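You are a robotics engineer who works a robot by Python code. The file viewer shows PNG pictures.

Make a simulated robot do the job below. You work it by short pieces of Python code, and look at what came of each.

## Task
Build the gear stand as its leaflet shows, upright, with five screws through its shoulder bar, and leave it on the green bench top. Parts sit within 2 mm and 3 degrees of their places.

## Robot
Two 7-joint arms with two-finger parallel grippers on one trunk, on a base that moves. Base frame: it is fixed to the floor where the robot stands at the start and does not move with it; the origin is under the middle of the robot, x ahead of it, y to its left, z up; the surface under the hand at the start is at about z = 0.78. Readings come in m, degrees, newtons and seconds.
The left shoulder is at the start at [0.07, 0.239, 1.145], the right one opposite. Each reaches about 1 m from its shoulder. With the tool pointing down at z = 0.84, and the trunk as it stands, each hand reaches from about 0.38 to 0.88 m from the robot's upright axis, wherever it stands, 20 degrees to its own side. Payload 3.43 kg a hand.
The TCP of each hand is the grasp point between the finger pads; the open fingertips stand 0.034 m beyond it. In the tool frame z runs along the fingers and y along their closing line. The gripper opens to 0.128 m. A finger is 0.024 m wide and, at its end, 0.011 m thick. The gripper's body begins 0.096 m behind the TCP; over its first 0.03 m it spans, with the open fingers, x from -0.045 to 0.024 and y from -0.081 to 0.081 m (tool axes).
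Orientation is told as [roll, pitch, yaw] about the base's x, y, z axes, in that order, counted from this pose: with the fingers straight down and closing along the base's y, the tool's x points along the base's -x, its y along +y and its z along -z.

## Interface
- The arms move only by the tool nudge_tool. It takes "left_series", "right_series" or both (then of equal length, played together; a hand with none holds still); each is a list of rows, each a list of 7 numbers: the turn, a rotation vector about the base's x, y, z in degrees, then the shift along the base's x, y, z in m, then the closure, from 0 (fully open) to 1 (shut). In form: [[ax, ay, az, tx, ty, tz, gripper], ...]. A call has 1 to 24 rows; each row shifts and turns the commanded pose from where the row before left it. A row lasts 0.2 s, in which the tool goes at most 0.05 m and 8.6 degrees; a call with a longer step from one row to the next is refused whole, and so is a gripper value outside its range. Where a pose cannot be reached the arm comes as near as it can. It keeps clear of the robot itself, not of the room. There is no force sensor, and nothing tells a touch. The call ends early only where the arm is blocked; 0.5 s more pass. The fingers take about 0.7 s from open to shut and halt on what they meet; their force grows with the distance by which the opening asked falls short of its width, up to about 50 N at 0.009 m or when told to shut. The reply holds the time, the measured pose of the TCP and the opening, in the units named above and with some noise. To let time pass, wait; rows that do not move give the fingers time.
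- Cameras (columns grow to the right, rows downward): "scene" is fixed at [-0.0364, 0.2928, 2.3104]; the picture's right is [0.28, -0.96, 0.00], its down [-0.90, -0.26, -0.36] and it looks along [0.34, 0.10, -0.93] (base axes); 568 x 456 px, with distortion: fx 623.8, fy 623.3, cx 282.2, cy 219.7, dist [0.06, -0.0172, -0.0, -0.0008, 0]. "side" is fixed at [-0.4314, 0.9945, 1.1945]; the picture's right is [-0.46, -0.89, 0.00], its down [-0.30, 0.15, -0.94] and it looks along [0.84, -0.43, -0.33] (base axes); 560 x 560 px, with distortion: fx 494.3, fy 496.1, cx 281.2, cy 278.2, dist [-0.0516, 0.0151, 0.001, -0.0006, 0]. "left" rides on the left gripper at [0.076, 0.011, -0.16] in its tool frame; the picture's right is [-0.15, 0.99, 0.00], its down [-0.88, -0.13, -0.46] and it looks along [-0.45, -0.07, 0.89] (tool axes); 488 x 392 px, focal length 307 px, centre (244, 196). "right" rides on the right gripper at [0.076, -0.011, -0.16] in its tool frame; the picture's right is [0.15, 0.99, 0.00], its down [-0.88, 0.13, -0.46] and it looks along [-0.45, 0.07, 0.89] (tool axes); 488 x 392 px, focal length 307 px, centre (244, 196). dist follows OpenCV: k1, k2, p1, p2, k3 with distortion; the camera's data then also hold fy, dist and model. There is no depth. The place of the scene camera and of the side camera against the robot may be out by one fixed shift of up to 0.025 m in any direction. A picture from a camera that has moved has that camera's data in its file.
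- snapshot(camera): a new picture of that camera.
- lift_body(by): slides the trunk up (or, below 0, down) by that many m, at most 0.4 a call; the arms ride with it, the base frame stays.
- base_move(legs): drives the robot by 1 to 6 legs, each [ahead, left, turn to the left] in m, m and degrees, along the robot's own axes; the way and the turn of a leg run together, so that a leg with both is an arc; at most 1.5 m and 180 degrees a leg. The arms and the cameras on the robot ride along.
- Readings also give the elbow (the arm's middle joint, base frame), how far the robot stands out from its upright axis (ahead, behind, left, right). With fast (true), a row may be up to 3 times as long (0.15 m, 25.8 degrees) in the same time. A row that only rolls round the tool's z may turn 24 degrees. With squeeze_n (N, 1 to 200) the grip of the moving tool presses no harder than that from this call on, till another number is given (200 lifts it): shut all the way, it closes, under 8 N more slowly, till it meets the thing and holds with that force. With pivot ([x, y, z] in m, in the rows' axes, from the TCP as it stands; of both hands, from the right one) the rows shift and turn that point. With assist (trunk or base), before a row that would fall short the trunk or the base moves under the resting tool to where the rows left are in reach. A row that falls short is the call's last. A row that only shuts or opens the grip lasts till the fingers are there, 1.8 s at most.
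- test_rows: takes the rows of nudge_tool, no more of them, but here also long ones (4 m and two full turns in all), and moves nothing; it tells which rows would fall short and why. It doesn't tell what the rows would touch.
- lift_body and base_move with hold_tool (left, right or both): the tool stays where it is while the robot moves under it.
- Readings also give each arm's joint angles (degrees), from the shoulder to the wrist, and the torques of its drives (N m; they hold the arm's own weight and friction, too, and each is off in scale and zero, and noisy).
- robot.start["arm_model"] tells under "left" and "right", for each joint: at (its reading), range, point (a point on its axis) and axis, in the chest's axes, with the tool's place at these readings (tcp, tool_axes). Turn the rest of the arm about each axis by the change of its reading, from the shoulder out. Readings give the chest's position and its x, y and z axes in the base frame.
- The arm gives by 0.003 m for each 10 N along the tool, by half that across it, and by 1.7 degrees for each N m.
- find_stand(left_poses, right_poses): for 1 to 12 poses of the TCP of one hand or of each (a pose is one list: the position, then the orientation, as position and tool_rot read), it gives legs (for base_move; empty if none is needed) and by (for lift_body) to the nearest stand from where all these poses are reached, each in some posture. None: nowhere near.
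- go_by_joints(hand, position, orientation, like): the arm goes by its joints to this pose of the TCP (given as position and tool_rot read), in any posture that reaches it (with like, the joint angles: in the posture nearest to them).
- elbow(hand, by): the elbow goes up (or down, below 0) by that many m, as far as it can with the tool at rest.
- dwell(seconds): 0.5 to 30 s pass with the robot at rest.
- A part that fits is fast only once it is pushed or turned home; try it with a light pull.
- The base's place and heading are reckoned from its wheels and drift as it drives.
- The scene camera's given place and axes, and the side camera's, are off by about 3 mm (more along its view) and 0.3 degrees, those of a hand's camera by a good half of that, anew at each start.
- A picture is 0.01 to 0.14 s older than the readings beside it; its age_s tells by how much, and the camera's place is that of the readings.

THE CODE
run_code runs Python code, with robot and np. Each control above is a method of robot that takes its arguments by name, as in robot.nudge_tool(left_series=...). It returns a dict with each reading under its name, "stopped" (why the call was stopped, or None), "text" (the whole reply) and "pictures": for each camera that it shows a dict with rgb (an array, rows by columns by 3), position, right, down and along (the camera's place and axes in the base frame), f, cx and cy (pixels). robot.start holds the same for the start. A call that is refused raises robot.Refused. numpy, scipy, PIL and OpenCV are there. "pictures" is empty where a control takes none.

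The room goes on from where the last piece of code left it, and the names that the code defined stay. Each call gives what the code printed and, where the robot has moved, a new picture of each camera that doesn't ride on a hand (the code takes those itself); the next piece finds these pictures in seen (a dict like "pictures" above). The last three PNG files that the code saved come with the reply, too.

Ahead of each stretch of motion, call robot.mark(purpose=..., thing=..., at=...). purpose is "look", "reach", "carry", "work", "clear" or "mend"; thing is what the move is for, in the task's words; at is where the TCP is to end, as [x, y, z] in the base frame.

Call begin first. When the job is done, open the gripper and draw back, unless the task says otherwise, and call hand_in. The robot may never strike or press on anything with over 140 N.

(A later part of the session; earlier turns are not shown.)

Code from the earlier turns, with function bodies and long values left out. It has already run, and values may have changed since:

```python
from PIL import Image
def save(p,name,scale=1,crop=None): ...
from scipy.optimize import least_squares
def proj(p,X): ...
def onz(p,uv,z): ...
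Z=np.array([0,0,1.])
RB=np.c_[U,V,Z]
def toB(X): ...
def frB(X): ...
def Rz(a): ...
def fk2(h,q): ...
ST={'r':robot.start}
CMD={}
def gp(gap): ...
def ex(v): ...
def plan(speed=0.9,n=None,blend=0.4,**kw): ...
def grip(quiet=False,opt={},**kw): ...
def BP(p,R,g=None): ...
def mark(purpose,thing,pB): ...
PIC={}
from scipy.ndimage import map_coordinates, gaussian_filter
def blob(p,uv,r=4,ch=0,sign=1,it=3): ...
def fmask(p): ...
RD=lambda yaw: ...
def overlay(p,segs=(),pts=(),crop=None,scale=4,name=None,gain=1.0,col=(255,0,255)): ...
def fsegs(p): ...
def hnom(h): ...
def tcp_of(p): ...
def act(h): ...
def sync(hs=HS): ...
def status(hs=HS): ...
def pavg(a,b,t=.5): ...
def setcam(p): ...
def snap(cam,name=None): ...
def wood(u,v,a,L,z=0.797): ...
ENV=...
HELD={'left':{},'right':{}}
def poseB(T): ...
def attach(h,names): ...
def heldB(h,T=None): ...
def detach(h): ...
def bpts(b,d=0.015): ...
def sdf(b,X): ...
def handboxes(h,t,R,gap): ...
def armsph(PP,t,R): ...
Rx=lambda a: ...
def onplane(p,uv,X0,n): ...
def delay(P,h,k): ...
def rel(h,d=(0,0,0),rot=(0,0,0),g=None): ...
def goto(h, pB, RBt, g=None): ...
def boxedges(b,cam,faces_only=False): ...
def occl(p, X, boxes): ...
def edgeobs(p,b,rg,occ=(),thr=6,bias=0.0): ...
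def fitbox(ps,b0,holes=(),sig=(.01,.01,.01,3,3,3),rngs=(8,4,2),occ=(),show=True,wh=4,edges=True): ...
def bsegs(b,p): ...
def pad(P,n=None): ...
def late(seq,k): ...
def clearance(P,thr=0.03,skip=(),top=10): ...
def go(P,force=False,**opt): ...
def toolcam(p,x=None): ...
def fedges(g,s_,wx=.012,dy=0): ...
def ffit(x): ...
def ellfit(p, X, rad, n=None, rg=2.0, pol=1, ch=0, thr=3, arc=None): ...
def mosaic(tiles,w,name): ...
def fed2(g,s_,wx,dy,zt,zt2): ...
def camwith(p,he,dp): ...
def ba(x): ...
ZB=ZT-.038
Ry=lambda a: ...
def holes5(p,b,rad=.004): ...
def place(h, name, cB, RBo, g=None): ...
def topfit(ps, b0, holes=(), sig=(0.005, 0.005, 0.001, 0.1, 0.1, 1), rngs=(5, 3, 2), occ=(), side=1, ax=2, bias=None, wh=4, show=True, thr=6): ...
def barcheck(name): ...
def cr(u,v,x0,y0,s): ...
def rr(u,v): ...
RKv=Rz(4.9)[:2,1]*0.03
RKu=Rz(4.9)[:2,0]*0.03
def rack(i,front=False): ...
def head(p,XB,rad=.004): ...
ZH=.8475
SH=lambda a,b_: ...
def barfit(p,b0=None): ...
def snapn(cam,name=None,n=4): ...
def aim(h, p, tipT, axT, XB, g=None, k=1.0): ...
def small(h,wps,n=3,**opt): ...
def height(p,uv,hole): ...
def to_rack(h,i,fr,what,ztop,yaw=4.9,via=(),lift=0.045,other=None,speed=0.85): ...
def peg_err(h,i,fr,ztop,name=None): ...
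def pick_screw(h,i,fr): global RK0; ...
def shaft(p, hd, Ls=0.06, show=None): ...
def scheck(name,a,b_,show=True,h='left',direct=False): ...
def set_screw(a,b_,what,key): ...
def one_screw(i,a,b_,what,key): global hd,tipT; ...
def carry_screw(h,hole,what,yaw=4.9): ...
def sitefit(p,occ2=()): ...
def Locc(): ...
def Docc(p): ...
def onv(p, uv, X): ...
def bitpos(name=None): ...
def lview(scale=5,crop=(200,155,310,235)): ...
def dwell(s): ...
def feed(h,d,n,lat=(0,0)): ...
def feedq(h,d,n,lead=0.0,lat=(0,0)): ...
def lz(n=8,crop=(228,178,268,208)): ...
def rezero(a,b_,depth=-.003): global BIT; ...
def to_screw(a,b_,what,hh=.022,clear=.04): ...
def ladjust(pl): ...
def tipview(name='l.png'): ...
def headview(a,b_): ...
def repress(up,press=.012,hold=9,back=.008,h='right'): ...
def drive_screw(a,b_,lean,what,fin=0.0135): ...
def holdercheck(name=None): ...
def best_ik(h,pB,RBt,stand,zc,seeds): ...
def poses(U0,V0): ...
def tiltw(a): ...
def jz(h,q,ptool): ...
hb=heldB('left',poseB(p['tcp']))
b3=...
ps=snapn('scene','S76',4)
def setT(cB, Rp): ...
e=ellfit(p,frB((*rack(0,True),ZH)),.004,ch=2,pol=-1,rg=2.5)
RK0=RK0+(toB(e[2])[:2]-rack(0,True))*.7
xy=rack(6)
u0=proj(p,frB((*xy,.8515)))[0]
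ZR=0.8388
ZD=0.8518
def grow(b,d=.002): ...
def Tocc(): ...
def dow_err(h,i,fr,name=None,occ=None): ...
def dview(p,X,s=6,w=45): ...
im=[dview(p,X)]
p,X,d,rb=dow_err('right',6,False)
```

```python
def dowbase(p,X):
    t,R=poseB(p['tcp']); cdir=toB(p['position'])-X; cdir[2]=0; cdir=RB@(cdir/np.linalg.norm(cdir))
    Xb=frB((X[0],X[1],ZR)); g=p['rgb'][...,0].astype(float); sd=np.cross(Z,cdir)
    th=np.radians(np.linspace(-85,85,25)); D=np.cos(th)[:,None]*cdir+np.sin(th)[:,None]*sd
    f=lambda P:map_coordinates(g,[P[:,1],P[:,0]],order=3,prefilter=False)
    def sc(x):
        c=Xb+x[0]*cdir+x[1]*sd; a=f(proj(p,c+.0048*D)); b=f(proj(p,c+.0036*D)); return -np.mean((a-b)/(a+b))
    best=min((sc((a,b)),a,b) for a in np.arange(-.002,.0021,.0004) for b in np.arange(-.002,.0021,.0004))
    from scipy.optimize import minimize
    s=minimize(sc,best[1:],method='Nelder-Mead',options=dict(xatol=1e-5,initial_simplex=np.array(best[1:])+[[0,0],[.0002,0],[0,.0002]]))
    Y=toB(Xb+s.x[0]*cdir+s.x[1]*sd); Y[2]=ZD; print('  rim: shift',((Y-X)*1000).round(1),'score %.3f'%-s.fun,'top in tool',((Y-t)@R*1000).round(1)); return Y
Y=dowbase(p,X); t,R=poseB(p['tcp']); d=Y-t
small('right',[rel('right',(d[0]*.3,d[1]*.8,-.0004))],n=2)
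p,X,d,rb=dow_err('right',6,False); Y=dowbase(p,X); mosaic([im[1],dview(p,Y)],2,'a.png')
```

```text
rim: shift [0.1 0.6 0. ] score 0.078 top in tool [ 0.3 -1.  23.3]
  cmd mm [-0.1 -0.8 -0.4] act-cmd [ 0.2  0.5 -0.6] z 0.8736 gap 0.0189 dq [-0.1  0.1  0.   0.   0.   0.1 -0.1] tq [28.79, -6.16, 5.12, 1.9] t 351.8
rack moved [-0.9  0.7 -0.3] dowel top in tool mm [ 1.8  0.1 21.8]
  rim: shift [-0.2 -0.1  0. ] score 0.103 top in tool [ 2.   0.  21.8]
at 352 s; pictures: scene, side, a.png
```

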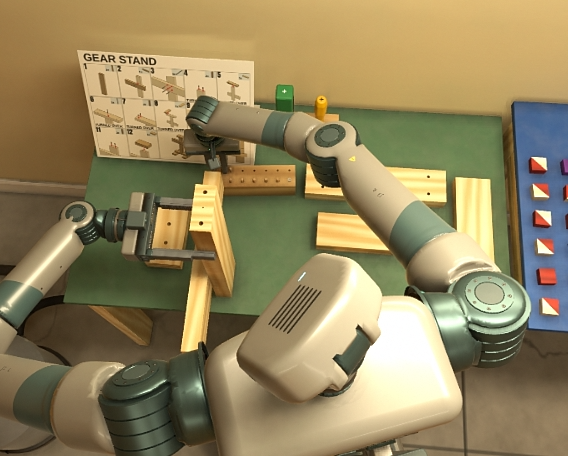

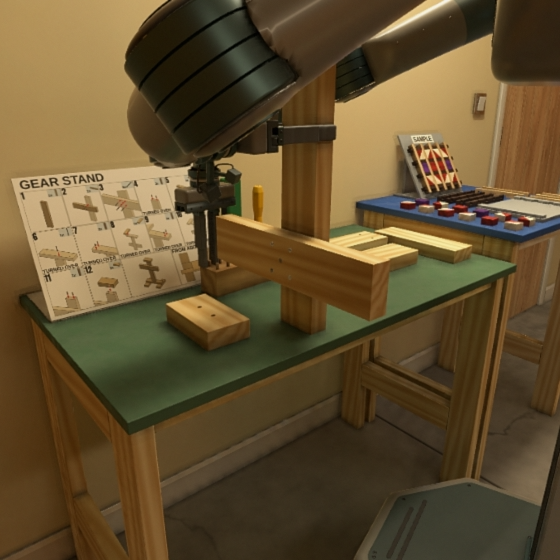

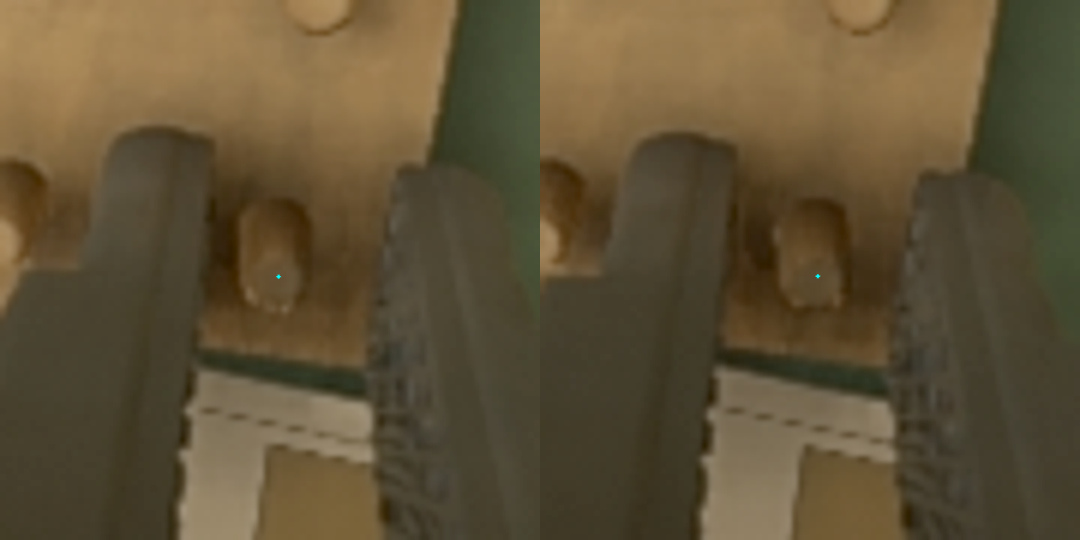

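```python
grip(quiet=True,right=1.0); print('gap',ST['r']['right_finger_gap'])
p=snapn('right','R76',3); im=[dview(p,Y)]
assert .005<ST['r']['right_finger_gap']<.009
ENV.pop('pegB6_',None)
PE=heldB('left')['post']; ZE=ZB+.48
hf=np.array([PE[0][0]+.03,PE[0][1],ZE]); mark('carry','dowel',hf+[0,0,.05])
HELD['right']={'dowel':(np.array([0,0,.042]),np.eye(3),np.array([.004,.004,.02]))}
P=plan(right=[rel('right',(0,0,.075)),BP((.33,.72,1.12),RD(5)),BP((.22,.705,1.37),RD(5)),BP(hf+[0,0,.125],RD(5)),BP(hf+[0,0,.085],RD(5))],speed=0.85)
go(P)
p=snapn('right','R77',4); save(p,'a.png',2); overlay(p,crop=(170,80,320,220),scale=7,name='b.png')
```

```text
gap 0.0061
right q min [  66.   -9. -100.   35.   80. -100.   63.] max [108.   8. -79. 104. 110. -67. 118.] end [105.   3. -81. 104. 107. -96. 118.] err 0.0001 elbow end [0.26 0.41 1.54]
near (of 17): r.dowel~rack -0.008@1; r.tip~pegB5_ 0.017@1; r.tip~pegF6_ 0.018@1; r.tip~rack 0.020@1; r.tip~pegF5_ 0.023@1; r.dowel~pegB5_ 0.024@1; r.dowel~pegF6_ 0.024@1; r.dowel~l.post 0.026@17
test: 17 rows: every row is in reach
t 356.4 rows 17
right B [0.1065 0.7058 1.3447] rpyB [-0.1  0.1  5. ] gap 0.0061 | act-cmd mm [-2.4  1.   0.2] deg [-0.14  0.11  0.  ] rd-act [-0.3 -0.8  0.2]
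   q [107.2, 2.8, -82.6, 104.5, 108.7, -93.5, 117.8] tq [23.43, 1.37, 9.32, -1.75, -0.2, -0.07, -0.05] elb [0.26 0.4  1.55]
at 356 s; pictures: scene, side, a.png, b.png
```

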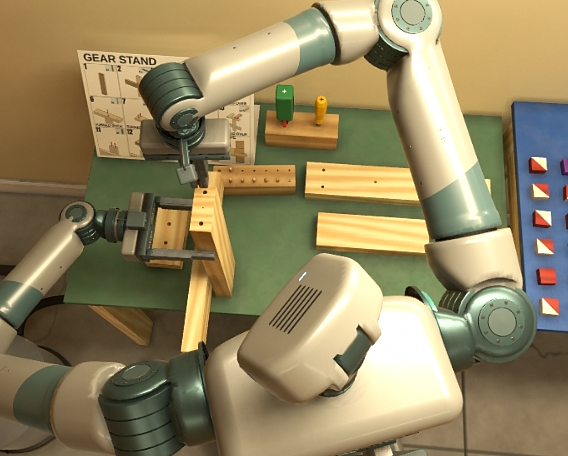

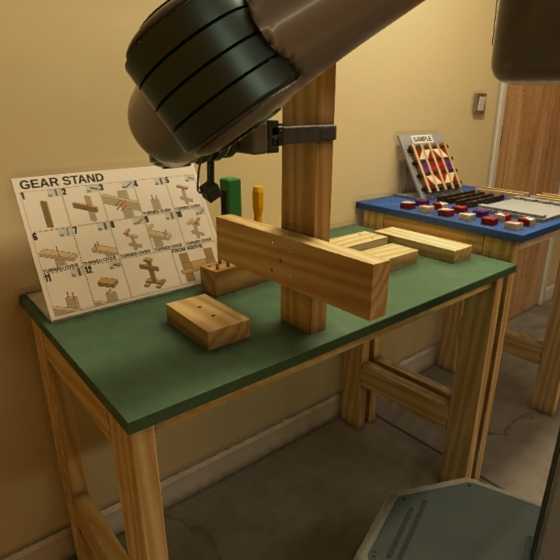

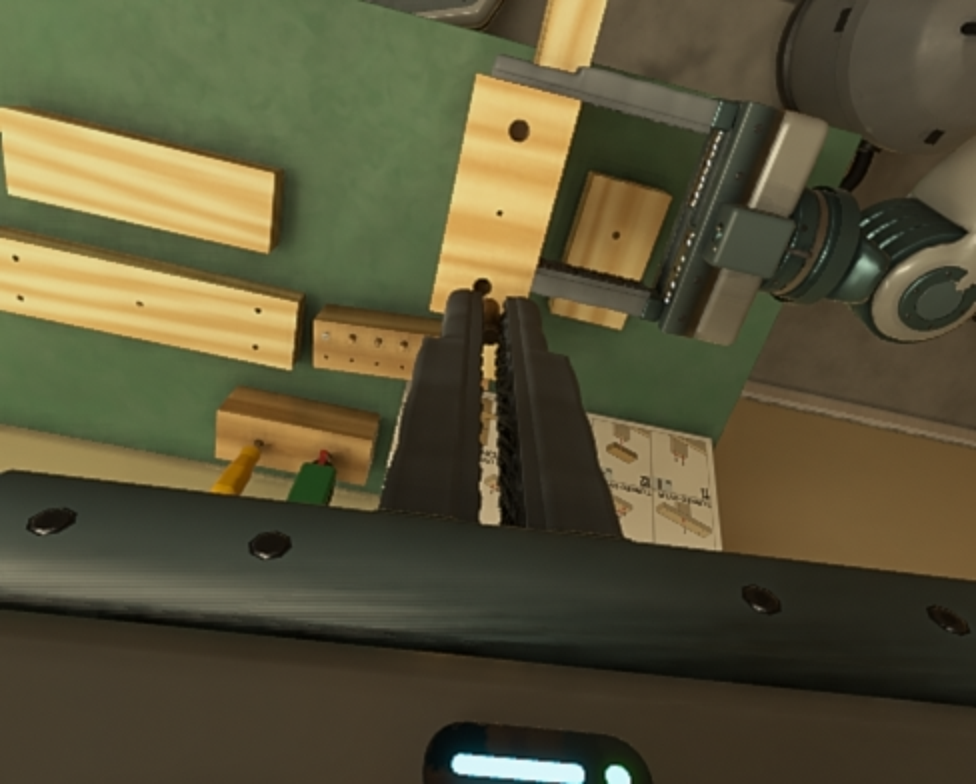

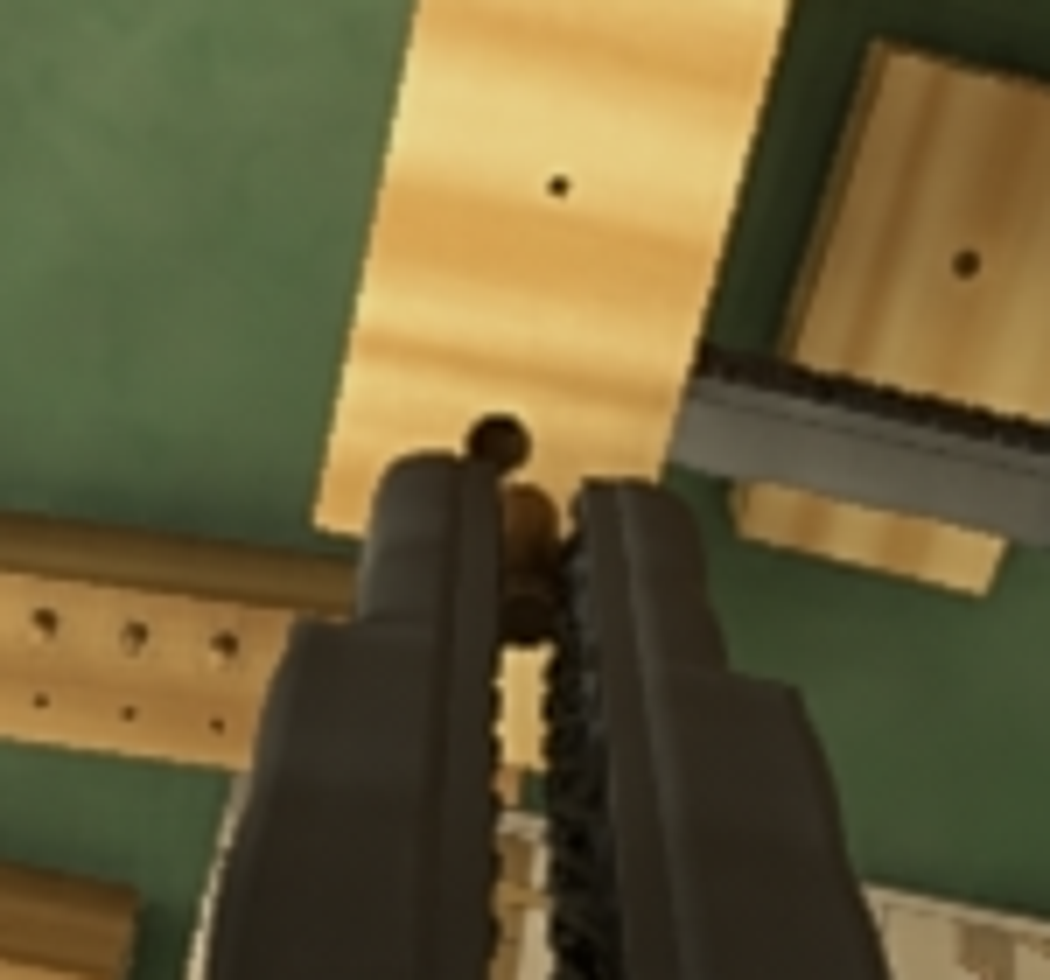

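```python
q=toolcam(p)
def cylpts(top,ax,L,ch=.001):
    th=np.linspace(0,2*np.pi,40); a=np.cross(ax,[0,1,0]);a/=np.linalg.norm(a);b=np.cross(ax,a); D=np.cos(th)[:,None]*a+np.sin(th)[:,None]*b
    return np.vstack([top+(.004-ch)*D,top+ax*ch+.004*D,top+ax*(L-ch)+.004*D,top+ax*L+(.004-ch)*D])
for L in (.03,.032,.035,.04):
    uv=proj(q,cylpts(np.array([.0019,0,.0218]),Z,L)); print(L,'rows',uv[:,1].min().round(1),uv[:,1].max().round(1),'col at tip',uv[uv[:,1].argmin(),0].round(1), 'cols',uv[80:120,0].min().round(1),uv[80:120,0].max().round(1))
print(p['rgb'][144:177,239:253,0])
PEb=heldB('left')['post']
EB=(PEb[0]+[0,0,.24-.019],Rz(90+0.53),np.array([.019,.0445,.019]))
e1=ellfit(p,onz(p,cr(519*3.5,130*3.5,0,0,7),ZE)[0],.004); e0=blob(p,cr(559,186,170,80,7),r=2)
print(toB(e1[2]),e1[1],toB(onz(p,e0,ZE)[0]))
EB=topfit([p],EB,holes=[(p,(0,.03,.019),e1[0]),(p,(0,0,.019),e0)],sig=(.005,.005,.003,.5,.5,2),rngs=(7,3,2))
overlay(p,bsegs(EB,p),pts=[frB(EB[0]+EB[1]@[0,s,.019]) for s in(-.03,0,.03)],crop=(190,20,310,190),scale=6,name='a.png')
```

```text
0.03 rows 146.3 171.8 col at tip 244.9 cols 239.0 250.1
0.032 rows 145.4 171.8 col at tip 244.9 cols 239.0 250.0
0.035 rows 144.1 171.8 col at tip 244.9 cols 239.0 249.9
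0.04 rows 142.1 171.8 col at tip 244.8 cols 239.1 249.8
[[ 34  37  39  43  51  56 109 193 197 193 193 195 195 198]
 [ 37  37  37  40  45  67 134 195 196 193 191 192 191 192]
 [ 46  45  37  45  75 113 177 196 195 193 190 190 190 191]
 [ 46  45  51  91 149 185 197 195 193 193 191 192 192 191]
 [ 45  50  88 142 165 195 187 187 190 191 188 190 190 176]
 [ 46  52  86 114 102 107 104 128 170 188 188 188 186 165]
 [ 48  51  69  86  77  69  69  79 108 157 182 180 164 114]
 [ 49  49  60  80  80  76  75  75  73 109 166 178 131  76]
 [ 49  47  51  80  79  74  72  73  72  81 130 173 106  62]
 [ 49  48  49  79  79  72  69  70  68  73 104 162 106  58]
 [ 50  49  49  78  74  68  65  65  60  66  97 163 138  70]
 [ 50  49  49  72  67  64  60  60  53  60  94 160 136  68]
 [ 50  49  43  59  59  58  53  49  46  55  81 131  84  40]
 [ 50  48  40  52  54  52  45  41  40  47  50  65  35  30]
 [ 50  48  38  48  51  48  40  34  33  39  38  30  22  31]
 [ 50  49  38  45  46  43  36  29  28  33  31  20  24  48]
 [ 50  49  39  42  40  37  32  27  25  27  26  23  39  62]
 [ 50  48  34  37  35  33  30  25  24  23  23  30  39  52]
 [ 50  48  33  39  41  37  34  32  27  24  19  23  31  44]
 [ 49  47  32  42  44  38  37  37  35  28  20  18  26  39]
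 [ 50  47  35  43  46  43  41  42  37  29  24  23  25  41]
 [ 49  47  39  38  33  30  29  31  36  36  25  17  29  47]
 [ 49  46  36  30  27  27  27  28  28  30  24  19  29  51]
 [ 49  45  33  28  28  29  29  28  27  24  27  30  27  53]
 [ 49  46  31  28  27  27  29  28  27  27  33  36  28  42]
 [ 49  46  31  27  27  27  27  27  27  26  31  33  20  31]
 [ 49  45  32  27  25  25  27  26  25  21  24  34  29  36]
 [ 49  43  29  43  43  27  23  34  65  64  30  30  30  31]
 [ 48  40  59 122 124  98 100 108 151 140  66  26  28  26]
 [ 48  38  99 206 210 197 207 199 205 151  64  23  26  29]
 [ 48  39 105 210 211 206 209 208 190 103  29  25  22  24]
 [ 47  47 117 205 206 201 203 201 149  64  14  25  28  28]
 [ 44  60 139 203 204 201 202 198 125  47  22  31  32  33]]
[0.0484 0.7032 1.2595] 0.0037624913376787163 [0.0789 0.7033 1.2595]
face [0.0783 0.7033 1.2436] d mm [-1.4 -2.1  4.1] deg [ 0.18 -0.01 -0.22] bias 0.32 med px 0.05 edges [(0, 23), (1, 42), (3, 40)]
at 356 s; pictures: a.png
```

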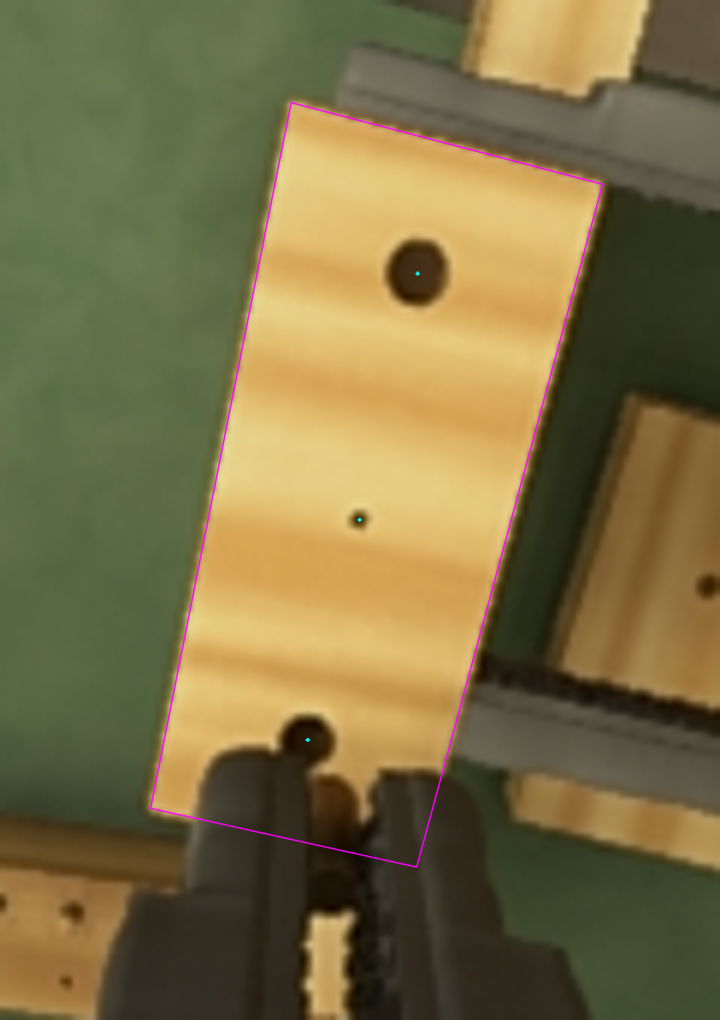

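```python
TIP=np.array([.0019,-.0005,.0485])
def endfit(p,b0,show=False):
    hs=[]
    for s,r_ in ((.03,4),(0,2)):
        X=frB(b0[0]+b0[1]@[0,s,.019]); uv=proj(p,X)[0]
        if 8<uv[1] and not fmask(p)[int(uv[1]),int(uv[0])]:
            g=gaussian_filter(p['rgb'][...,0].astype(float),1.5); x0,y0=int(uv[0]),int(uv[1]); w=g[y0-7:y0+8,x0-7:x0+8]; k=np.unravel_index(w.argmin(),w.shape); u1=(x0-7+k[1],y0-7+k[0])
            hs.append((p,(0,s,.019),blob(p,u1,r=r_+3 if r_>3 else 2)))
    return topfit([p],b0,holes=hs,sig=(.005,.005,.001,.2,.2,1),rngs=(6,3,2),show=show)
def tiperr(p,X,tip=None):
    t,R=poseB(p['tcp']); e=X-t-R@(TIP if tip is None else tip); print('  hole - tip mm',(e*1000).round(1),'tilt',np.degrees(R[:2,2]).round(2)); return e
def hview(p,X,s=8,w=32):
    u0=proj(p,frB(X))[0]; th=np.linspace(0,2*np.pi,17); C=[frB(X+.004*np.array([np.cos(a),np.sin(a),0])) for a in th]
    t,R=p['tcp']
    return overlay(p,segs=[(C[i],C[i+1]) for i in range(0,16,2)],pts=[t+R@TIP],crop=(int(u0[0])-w,int(u0[1])-w,int(u0[0])+w,int(u0[1])+w),scale=s,gain=1.3)
H=EB[0]+EB[1]@[0,-.03,.019]; e=tiperr(p,H)
small('right',[rel('right',(e[0],e[1],e[2]+.016)),rel('right',(e[0],e[1],e[2]+.004))],n=4)
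p=snapn('right','R78',4); EB=endfit(p,EB,True); H=EB[0]+EB[1]@[0,-.03,.019]; e=tiperr(p,H); Image.fromarray(hview(p,H,12)).save('a.png')
```

```text
hole - tip mm [  3.7  -1.7 -33.6] tilt [-0.11 -0.14]
  cmd mm [  3.7  -1.7 -29.6] act-cmd [-0.2  1.2  0.8] z 1.3157 gap 0.0061 dq [-2.4  0.5 -2.   1.7 -3.   1.7  0.3] tq [24.32, 1.76, 9.17, -1.14] t 358.0
face [0.0787 0.7036 1.2454] d mm [0.4 0.3 1.8] deg [ 0.02 -0.01  0.01] bias 0.26 med px 0.03 edges [(0, 28), (1, 46), (3, 43)]
  hole - tip mm [-1.9  0.1 -2.8] tilt [ 0.03 -0.2 ]
at 358 s; pictures: scene, side, a.png
```

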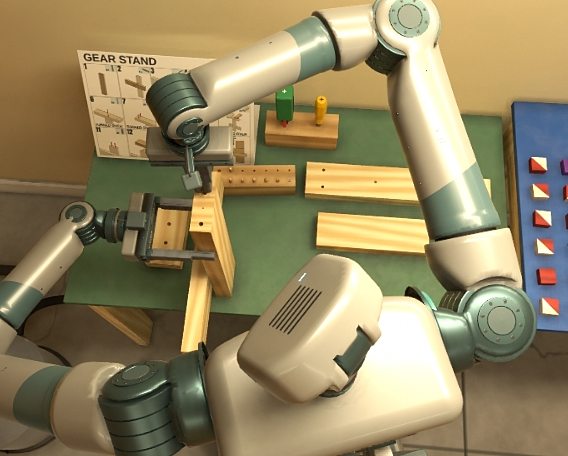

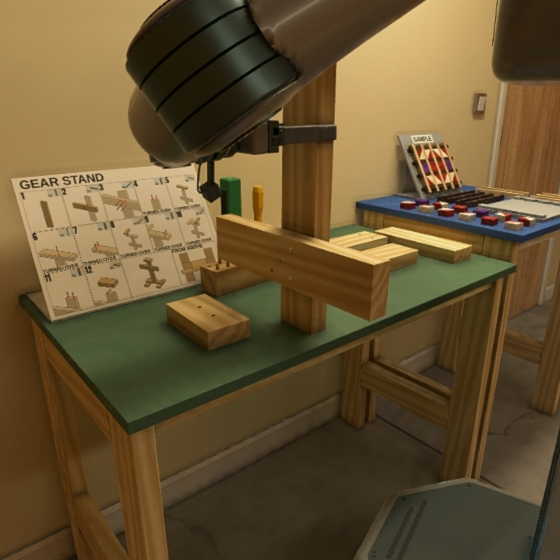

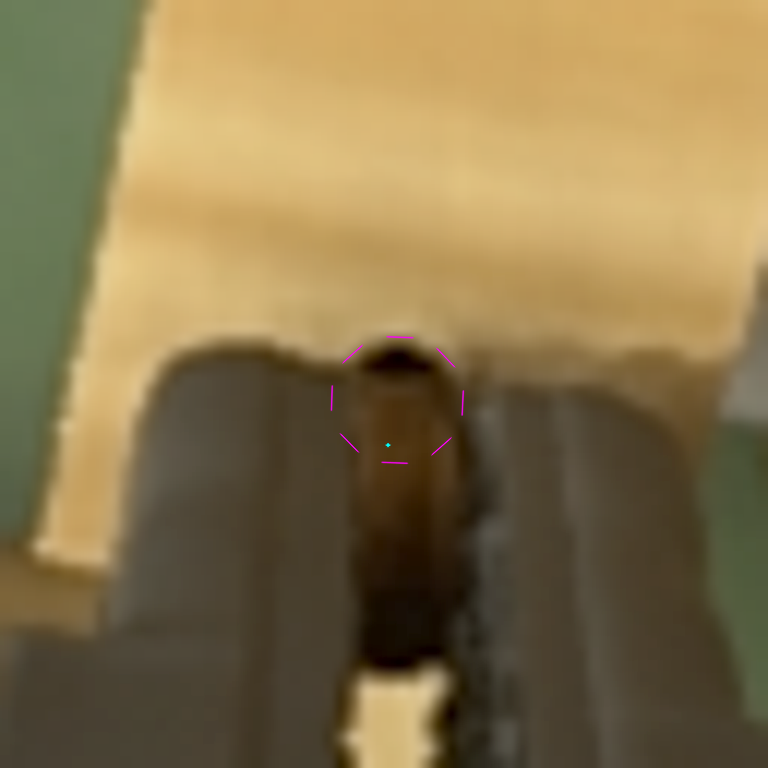

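```python
small('right',[rel('right',(-.0012,0,-.0015))],n=2)
p=snapn('right','R79',4); EB=endfit(p,EB,True); H=EB[0]+EB[1]@[0,-.03,.019]; e=tiperr(p,H); Image.fromarray(hview(p,H,12)).save('a.png')
```

```text
cmd mm [-1.2 -0.  -1.5] act-cmd [0.8 1.1 2.3] z 1.3157 gap 0.0061 dq [0.  0.1 0.  0.1 0.  0.  0.1] tq [23.03, 0.47, 7.73, -0.96] t 358.4
face [0.0785 0.7035 1.2455] d mm [-0.1 -0.   0.1] deg [ 0.02 -0.01  0.02] bias 0.23 med px 0.04 edges [(0, 28), (1, 46), (3, 43)]
  hole - tip mm [-1.9  0.1 -2.7] tilt [ 0.1  -0.14]
at 358 s; pictures: scene, side, a.png
```

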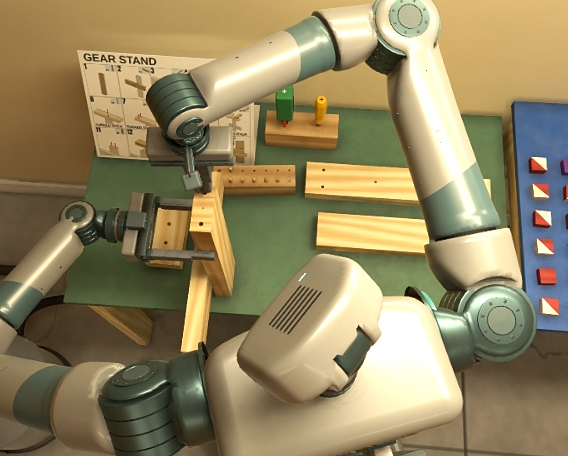

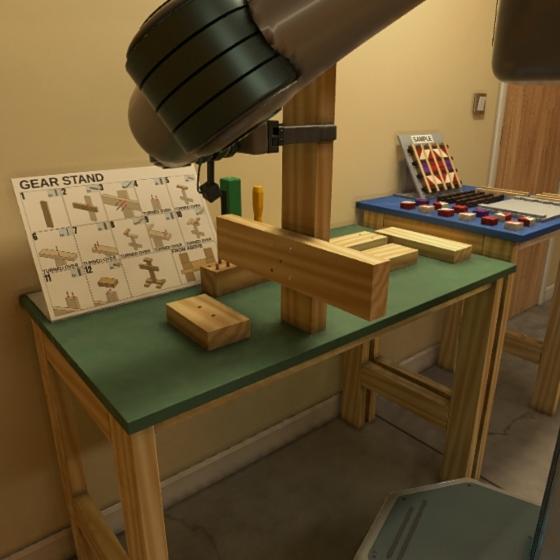

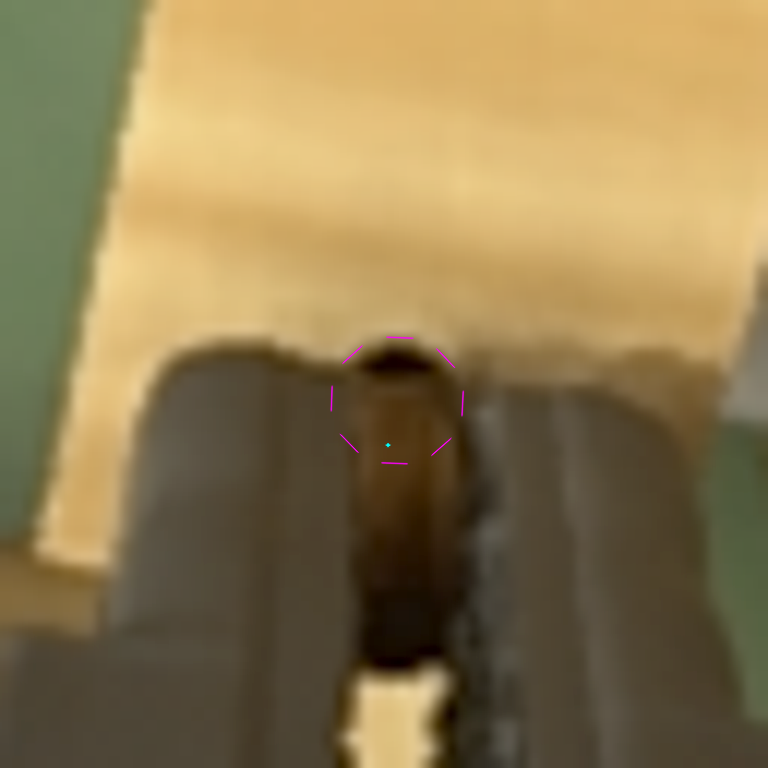

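```python
small('right',[rel('right',(-.0014,0,.0004))],n=3)
p=snapn('right','R80',4); EB=endfit(p,EB,True); H=EB[0]+EB[1]@[0,-.03,.019]; e=tiperr(p,H); Image.fromarray(hview(p,H,12)).save('a.png')
```

```text
cmd mm [-1.4 -0.   0.4] act-cmd [1.2 1.  0.9] z 1.3148 gap 0.0061 dq [ 0.  -0.1  0.   0.1  0.   0.   0.1] tq [22.53, 0.33, 8.22, -0.76] t 359.2
face [0.0781 0.7038 1.2448] d mm [-0.5  0.3 -0.7] deg [ 0.02 -0.01 -0.06] bias 0.21 med px 0.04 edges [(0, 28), (1, 46), (3, 43)]
  hole - tip mm [-1.4  0.4 -2.4] tilt [ 0.06 -0.07]
at 359 s; pictures: scene, side, a.png
```

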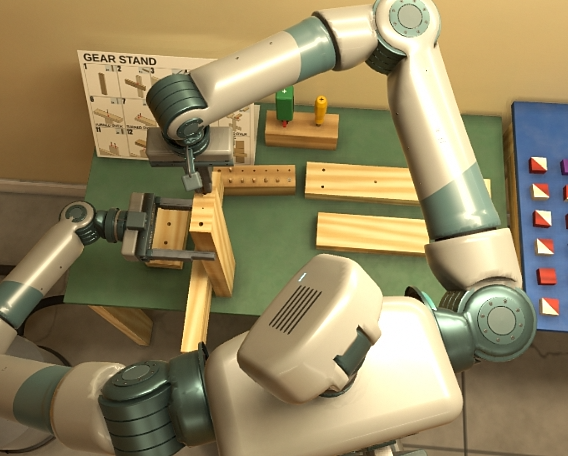

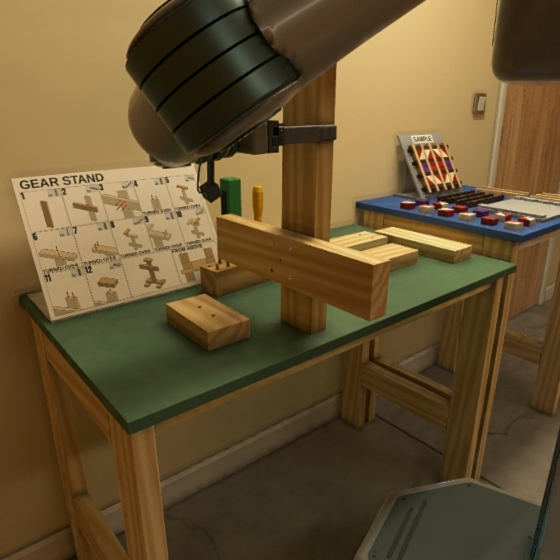

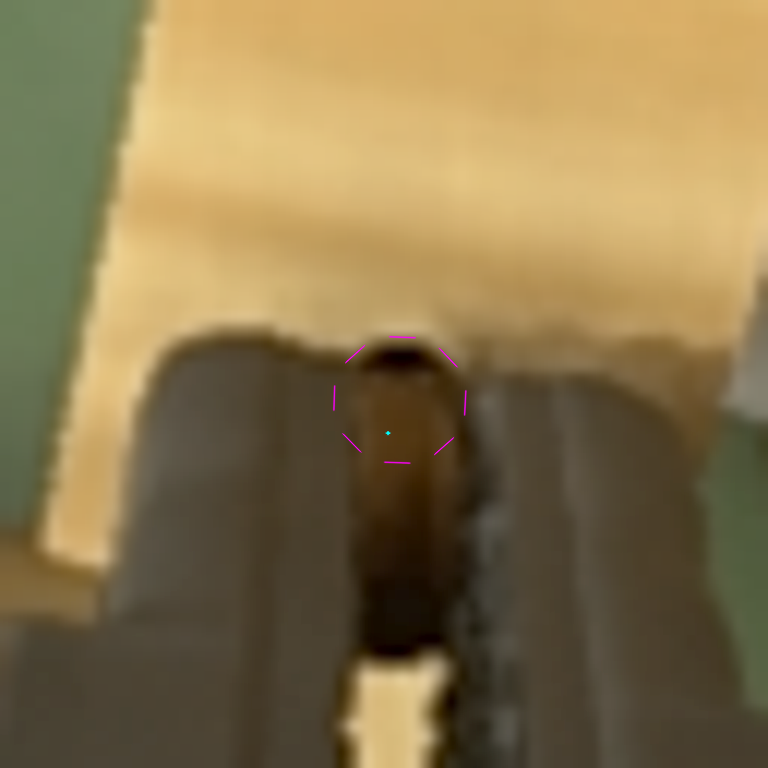

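```python
mark('work','dowel',H+[0,0,.035])
small('right',[rel('right',(-.0006,0.0002,-.005))],n=4)
p=snapn('right','R81',4); EB=endfit(p,EB,True); H=EB[0]+EB[1]@[0,-.03,.019]; e=tiperr(p,H); Image.fromarray(hview(p,H,12)).save('a.png')
```

```text
cmd mm [-0.6  0.2 -5. ] act-cmd [-0.1  0.1  6.1] z 1.3149 gap 0.0061 dq [ 0.   0.   0.   0.3 -0.2  0.2  0.5] tq [18.03, -0.97, 4.77, 0.67] t 360.2
face [0.0772 0.7036 1.2448] d mm [-0.8 -0.3  0. ] deg [ 0.03 -0.    0.02] bias 0.25 med px 0.04 edges [(0, 28), (1, 45), (3, 42)]
  hole - tip mm [-0.5  0.7 -2.5] tilt [0.3  0.14]
at 360 s; pictures: scene, side, a.png
```

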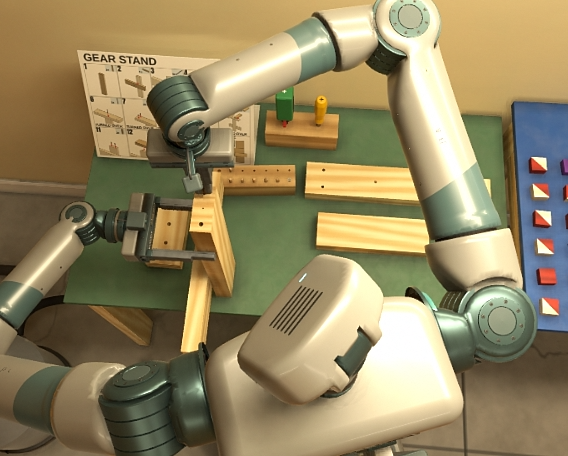

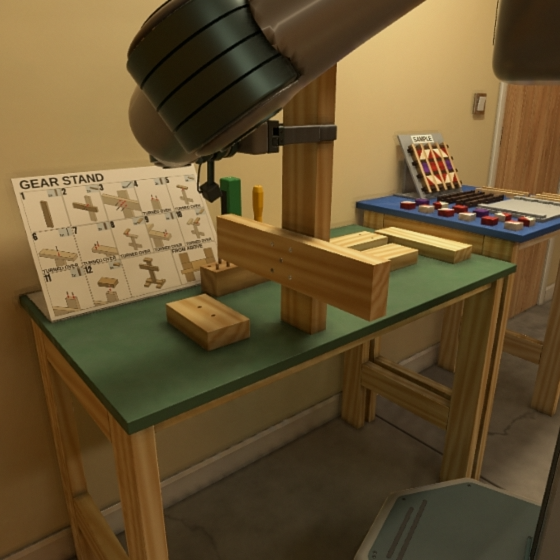

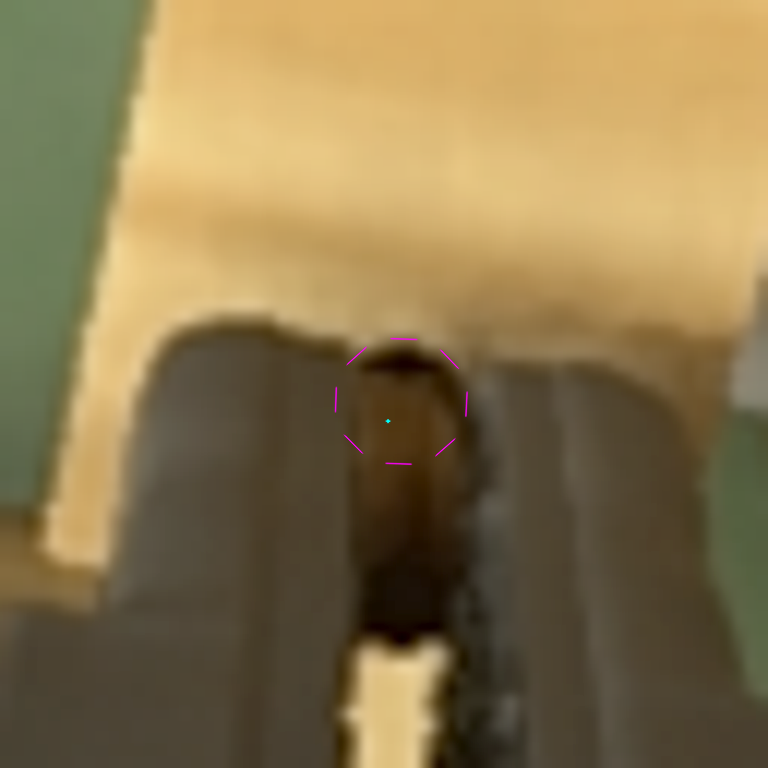

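```python
mark('mend','dowel',H+[0,0,.053])
small('right',[rel('right',(0,0,.0075)),rel('right',(-.0008,0.0002,.0085))],n=4)
p=snapn('right','R82',6); EB=endfit(p,EB,True); H=EB[0]+EB[1]@[0,-.03,.019]; e=tiperr(p,H); Image.fromarray(hview(p,H,12)).save('a.png')
print(p['rgb'][142:177,238:253,0])
```

```text
cmd mm [-0.8  0.2  8.5] act-cmd [-0.5  0.6  0.2] z 1.3175 gap 0.0061 dq [ 0.2 -0.1  0.3 -0.2  0.6 -0.3 -0.1] tq [23.97, 1.81, 8.97, -1.9] t 362.1
face [0.0789 0.7042 1.2447] d mm [ 1.7  0.6 -0.1] deg [ 0.03 -0.    0.04] bias 0.26 med px 0.05 edges [(0, 25), (1, 42), (3, 40)]
  hole - tip mm [ 2.6  1.  -5.2] tilt [-0.07 -0.24]
[[160 157 156 154 153 153 152 151 151 148 146 146 145 144 143]
 [166 161 159 155 153 154 151 148 146 144 142 139 136 132 131]
 [172 169 168 161 154 154 153 148 145 142 139 135 132 127 124]
 [159 161 168 163 152 152 150 144 142 138 136 132 128 120 116]
 [ 81  81  98 138 151 156 156 150 145 131 125 123 121 116 112]
 [ 48  45  63 121 153 161 162 155 147 129 121 117 116 111 105]
 [ 51  50  57 105 146 155 156 151 140 128 121 111 108 106  96]
 [ 51  50  59  96 114 109  92  86  91 113 117 108 102 104  93]
 [ 51  51  55  73  56  44  29  26  34  61  92 101  92  95  84]
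 [ 52  51  52  51  35  31  31  30  25  34  52  79  78  73  66]
 [ 51  51  51  50  60  57  56  56  52  52  38  54  65  53  55]
 [ 51  52  51  48  61  62  60  60  60  60  47  47  55  47  50]
 [ 51  51  51  49  66  65  62  62  61  58  55  51  58  56  48]
 [ 51  52  53  52  70  68  64  63  62  55  57  54  53  55  44]
 [ 52  53  54  48  66  66  62  60  58  52  58  55  38  34  33]
 [ 51  52  53  43  61  64  59  51  49  49  55  52  36  25  30]
 [ 50  51  51  40  56  60  54  45  41  43  50  49  38  23  29]
 [ 50  51  50  41  55  55  50  44  37  37  43  42  28  25  45]
 [ 50  50  51  46  51  45  43  38  31  32  39  38  29  38  60]
 [ 49  49  49  39  43  40  40  35  29  29  33  34  31  38  52]
 [ 48  49  49  33  40  37  35  30  27  27  30  28  25  30  45]
 [ 48  49  48  31  35  35  29  23  24  25  26  24  20  26  40]
 [ 47  48  49  32  24  17  12  11  13  20  24  22  20  26  43]
 [ 47  47  47  32  13   8   9   9   9  11  15  18  14  27  44]
 [ 47  48  47  37  15   8   8   8   9   8   9  14  18  30  46]
 [ 48  48  46  36  17   8   8   8   8   8   8  15  28  25  44]
 [ 48  48  45  33  12   7   8   8   8   8   7  15  34  27  37]
 [ 49  48  46  33  11   7   8   8   8   8   9  20  31  20  33]
 [ 49  49  46  35  13   7   7   7   7   9  21  28  31  30  43]
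 [ 49  49  44  38  55  38  16  22  33  60  55  29  27  29  33]
 [ 49  50  43  71 137 120  98 105 103 130 105  48  26  28  26]
 [ 50  49  42  96 195 201 194 200 173 156  96  38  22  26  29]
 [ 49  49  43  99 196 204 207 211 199 178  88  18  25  22  25]
 [ 49  48  49 111 193 200 203 209 206 145  59  12  24  28  30]
 [ 49  47  61 133 195 201 203 207 205 128  46  20  30  33  33]]
at 362 s; pictures: scene, side, a.png
```

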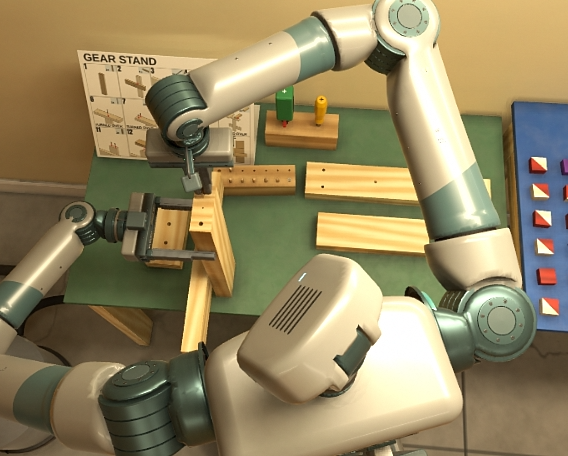

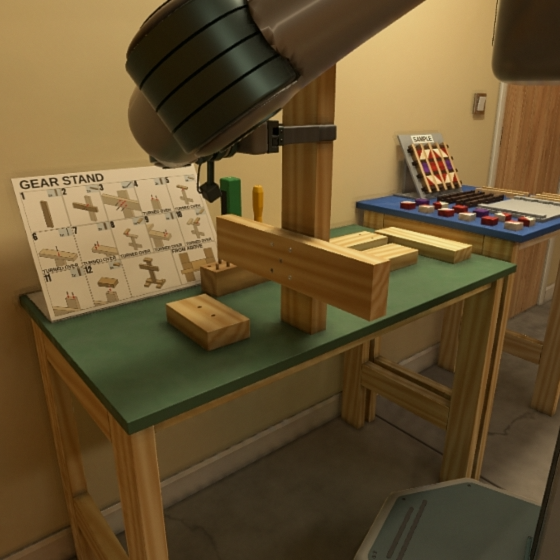

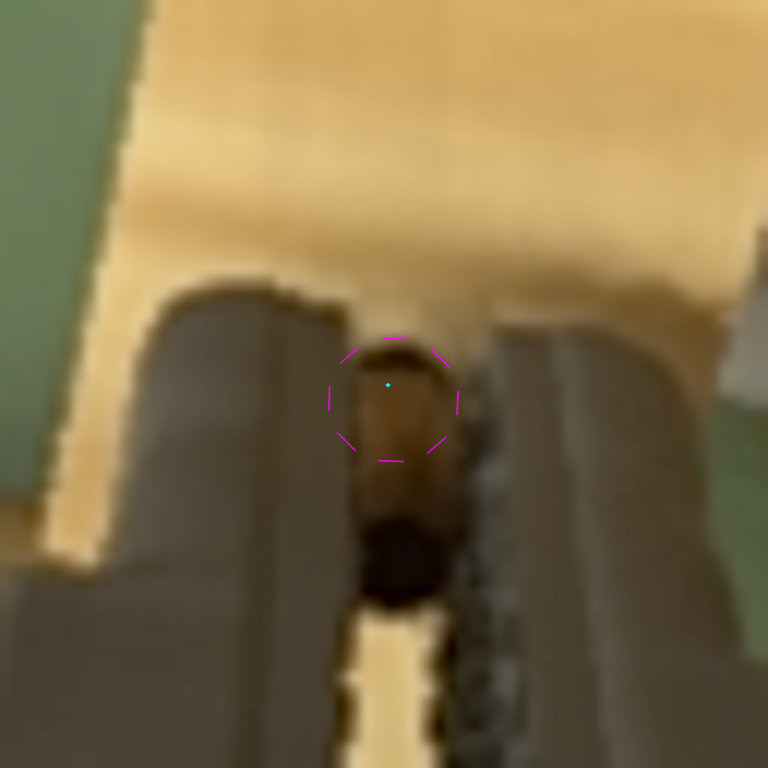

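```python
q=toolcam(p)
def dowmodel(xt,zt,tilt,L=.03,ch=.0013,y=-.0005):
    ax=np.array([np.sin(np.radians(tilt)),0,np.cos(np.radians(tilt))]); top=np.array([xt,y,zt]); uv=proj(q,cylpts(top,ax,L,ch)); return uv[:,1].min(),uv[:,1].max(),top+ax*L
for rows_ in ((148.65,172.3),(151.5,172.2)):
    for zt in (.0211,.020):
        s=least_squares(lambda x:np.array(dowmodel(x[0],zt,x[1])[:2])-rows_,[.002,0],x_scale=[.001,1]); print(rows_,zt,'x top %.1f tilt %.1f'%(s.x[0]*1000,s.x[1]),'tip',(dowmodel(s.x[0],zt,s.x[1])[2]*1000).round(1))
for k in ('R76','R77','R78','R79','R80','R81','R82'):
    print(k,PIC[k]['rgb'][144:156,243:246,0].mean(1).round(), PIC[k]['rgb'][169:176,243:246,0].mean(1).round())
mosaic([overlay(PIC[k],crop=(224,135,264,185),scale=8,gain=1.8) for k in ('R76','R77','R78','R80','R81','R82')],3,'a.png')
```

```text
(148.65, 172.3) 0.0211 x top 1.8 tilt -3.0 tip [ 0.3 -0.5 51.1]
(148.65, 172.3) 0.02 x top 2.3 tilt -3.2 tip [ 0.6 -0.5 50. ]
(151.5, 172.2) 0.0211 x top 2.1 tilt -7.9 tip [-2.  -0.5 50.8]
(151.5, 172.2) 0.02 x top 2.6 tilt -8.1 tip [-1.6 -0.5 49.7]
R76 [81. 73. 66. 57. 51. 47. 45. 42. 40. 38. 32. 29.] [18. 20. 22. 27. 37. 43. 41.]
R77 [ 72.  82. 122. 177. 182. 104.  72.  77.  75.  73.  69.  64.] [ 27.  26.  31. 107. 205. 209. 203.]
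R78 [99. 25. 12. 35. 55. 53. 54. 54. 54. 58. 57. 54.] [ 11.  11.  14.  99. 200. 205. 201.]
R79 [110.  35.  12.  36.  59.  56.  58.  57.  58.  62.  61.  58.] [ 12.  11.  14. 106. 214. 218. 215.]
R80 [179.  94.  18.  20.  48.  60.  61.  60.  60.  61.  59.  57.] [ 11.  11.  14. 102. 207. 211. 207.]
R81 [169. 160. 108.  41.  17.  44.  54.  57.  56.  58.  59.  58.] [ 13.  12.  40. 132. 215. 217. 214.]
R82 [152. 149. 154. 159. 154.  96.  33.  31.  56.  61.  63.  65.] [  8.   7.  25. 108. 198. 207. 204.]
at 362 s; pictures: a.png
```

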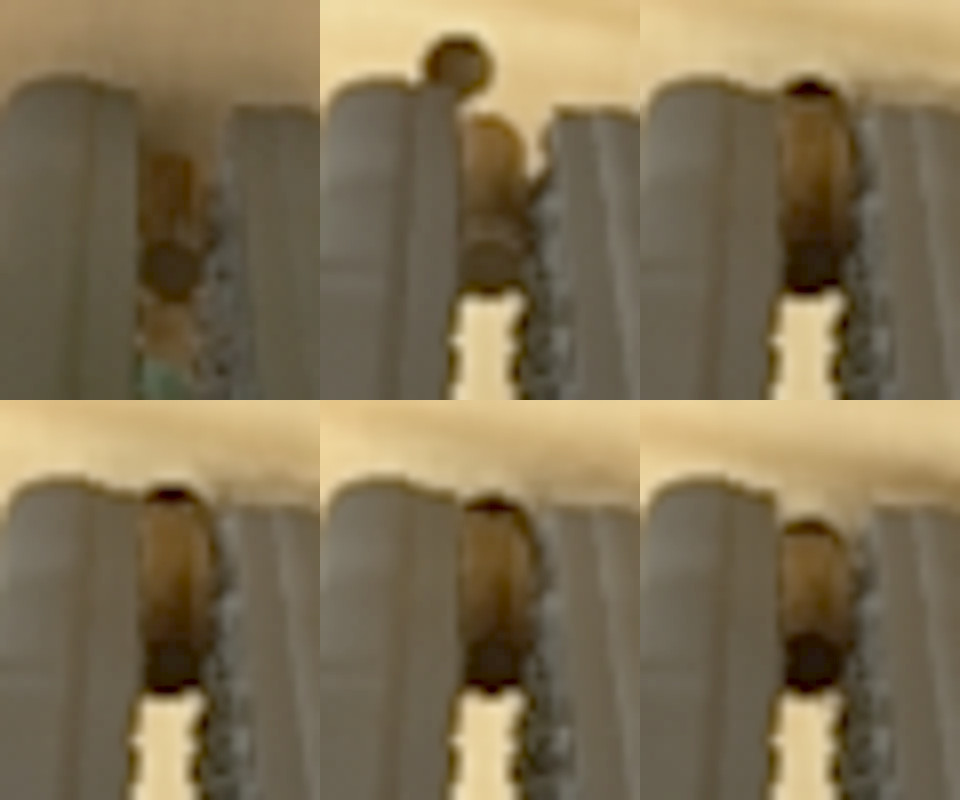

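```python
TIP=np.array([-.002,-.0005,.0508])
def about(h,ptT,rot,d=(0,0,0),g=None):
    R=RB.T@CMD[h][1]; Rr=ex(np.radians(rot)); return rel(h,np.array(d)-(Rr-np.eye(3))@R@np.array(ptT),rot,g)
def tiprows(p):
    g=p['rgb'][:,243:246,0].mean(1); print('  rows 143..',g[143:157].round().astype(int),'169..',g[169:176].round().astype(int))
e=tiperr(p,H)
small('right',[about('right',TIP,(0,7.5,0),(-.0003,.0005,0))],n=3)
p=snapn('right','R83',6); EB=endfit(p,EB,True); H=EB[0]+EB[1]@[0,-.03,.019]; e=tiperr(p,H); Image.fromarray(hview(p,H,12)).save('a.png'); tiprows(p)
```

```text
hole - tip mm [-1.2  0.6 -2.9] tilt [-0.07 -0.24]
  cmd mm [ 6.3  0.5 -0.2] act-cmd [-0.6 -0.5 -0.4] z 1.3167 gap 0.0061 dq [-3.1  1.8  1.6 -3.5  3.8  0.1 -4.6] tq [24.69, 0.45, 10.12, -1.21] t 363.3
face [0.0781 0.7041 1.245 ] d mm [-0.8 -0.1  0.3] deg [ 0.02 -0.01 -0.01] bias 0.27 med px 0.05 edges [(0, 14), (1, 41), (3, 38)]
  hole - tip mm [-1.7  0.9 -2.1] tilt [-7.47 -0.15]
  rows 143.. [179 179 173 176 179 175 118  50  41  62  65  65  66  63] 169.. [ 30  30  27  27  95 186 200]
at 363 s; pictures: scene, side, a.png
```

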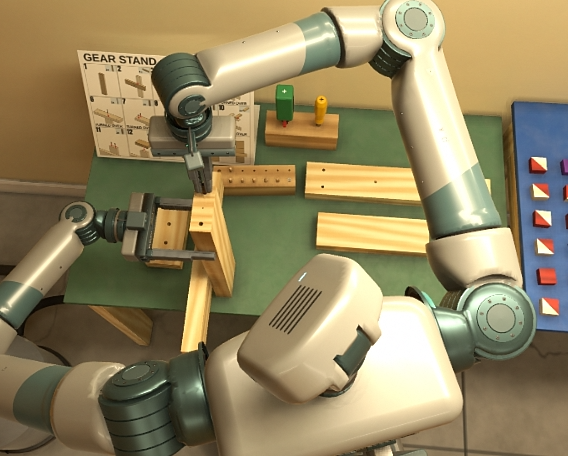

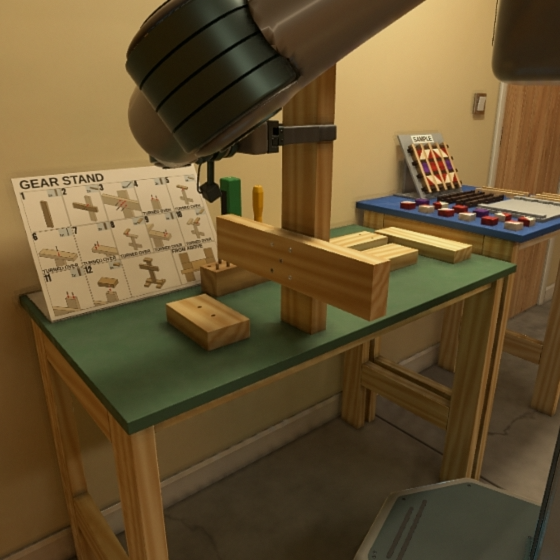

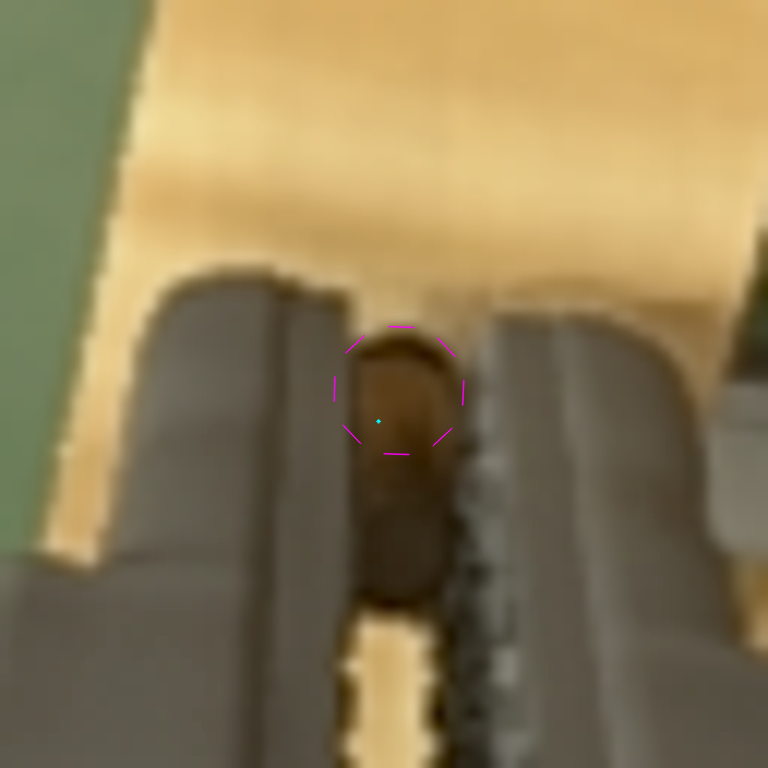

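```python
mark('work','dowel',H+[0.005,0,.036])
small('right',[rel('right',(-.0005,0.0005,-.005))],n=4)
p=snapn('right','R84',6); EB=endfit(p,EB,True); H=EB[0]+EB[1]@[0,-.03,.019]; e=tiperr(p,H); Image.fromarray(hview(p,H,12)).save('a.png'); tiprows(p)
```

```text
cmd mm [-0.5  0.5 -5. ] act-cmd [ 0.4 -0.4 -1.1] z 1.3111 gap 0.0061 dq [-0.4 -0.1 -0.3  0.3 -0.5  0.3  0.1] tq [24.64, 0.56, 8.58, -0.88] t 364.3
face [0.0797 0.704  1.2446] d mm [ 1.6 -0.  -0.4] deg [ 0.01 -0.03  0.16] bias 0.20 med px 0.05 edges [(0, 14), (1, 41), (3, 39)]
  hole - tip mm [-0.7  0.5  3.2] tilt [-7.35 -0.15]
  rows 143.. [173 163 139 117 110 105 103 104  94  56  48  54  56  55] 169.. [30 30 27 24 43 45 41]
at 364 s; pictures: scene, side, a.png
```

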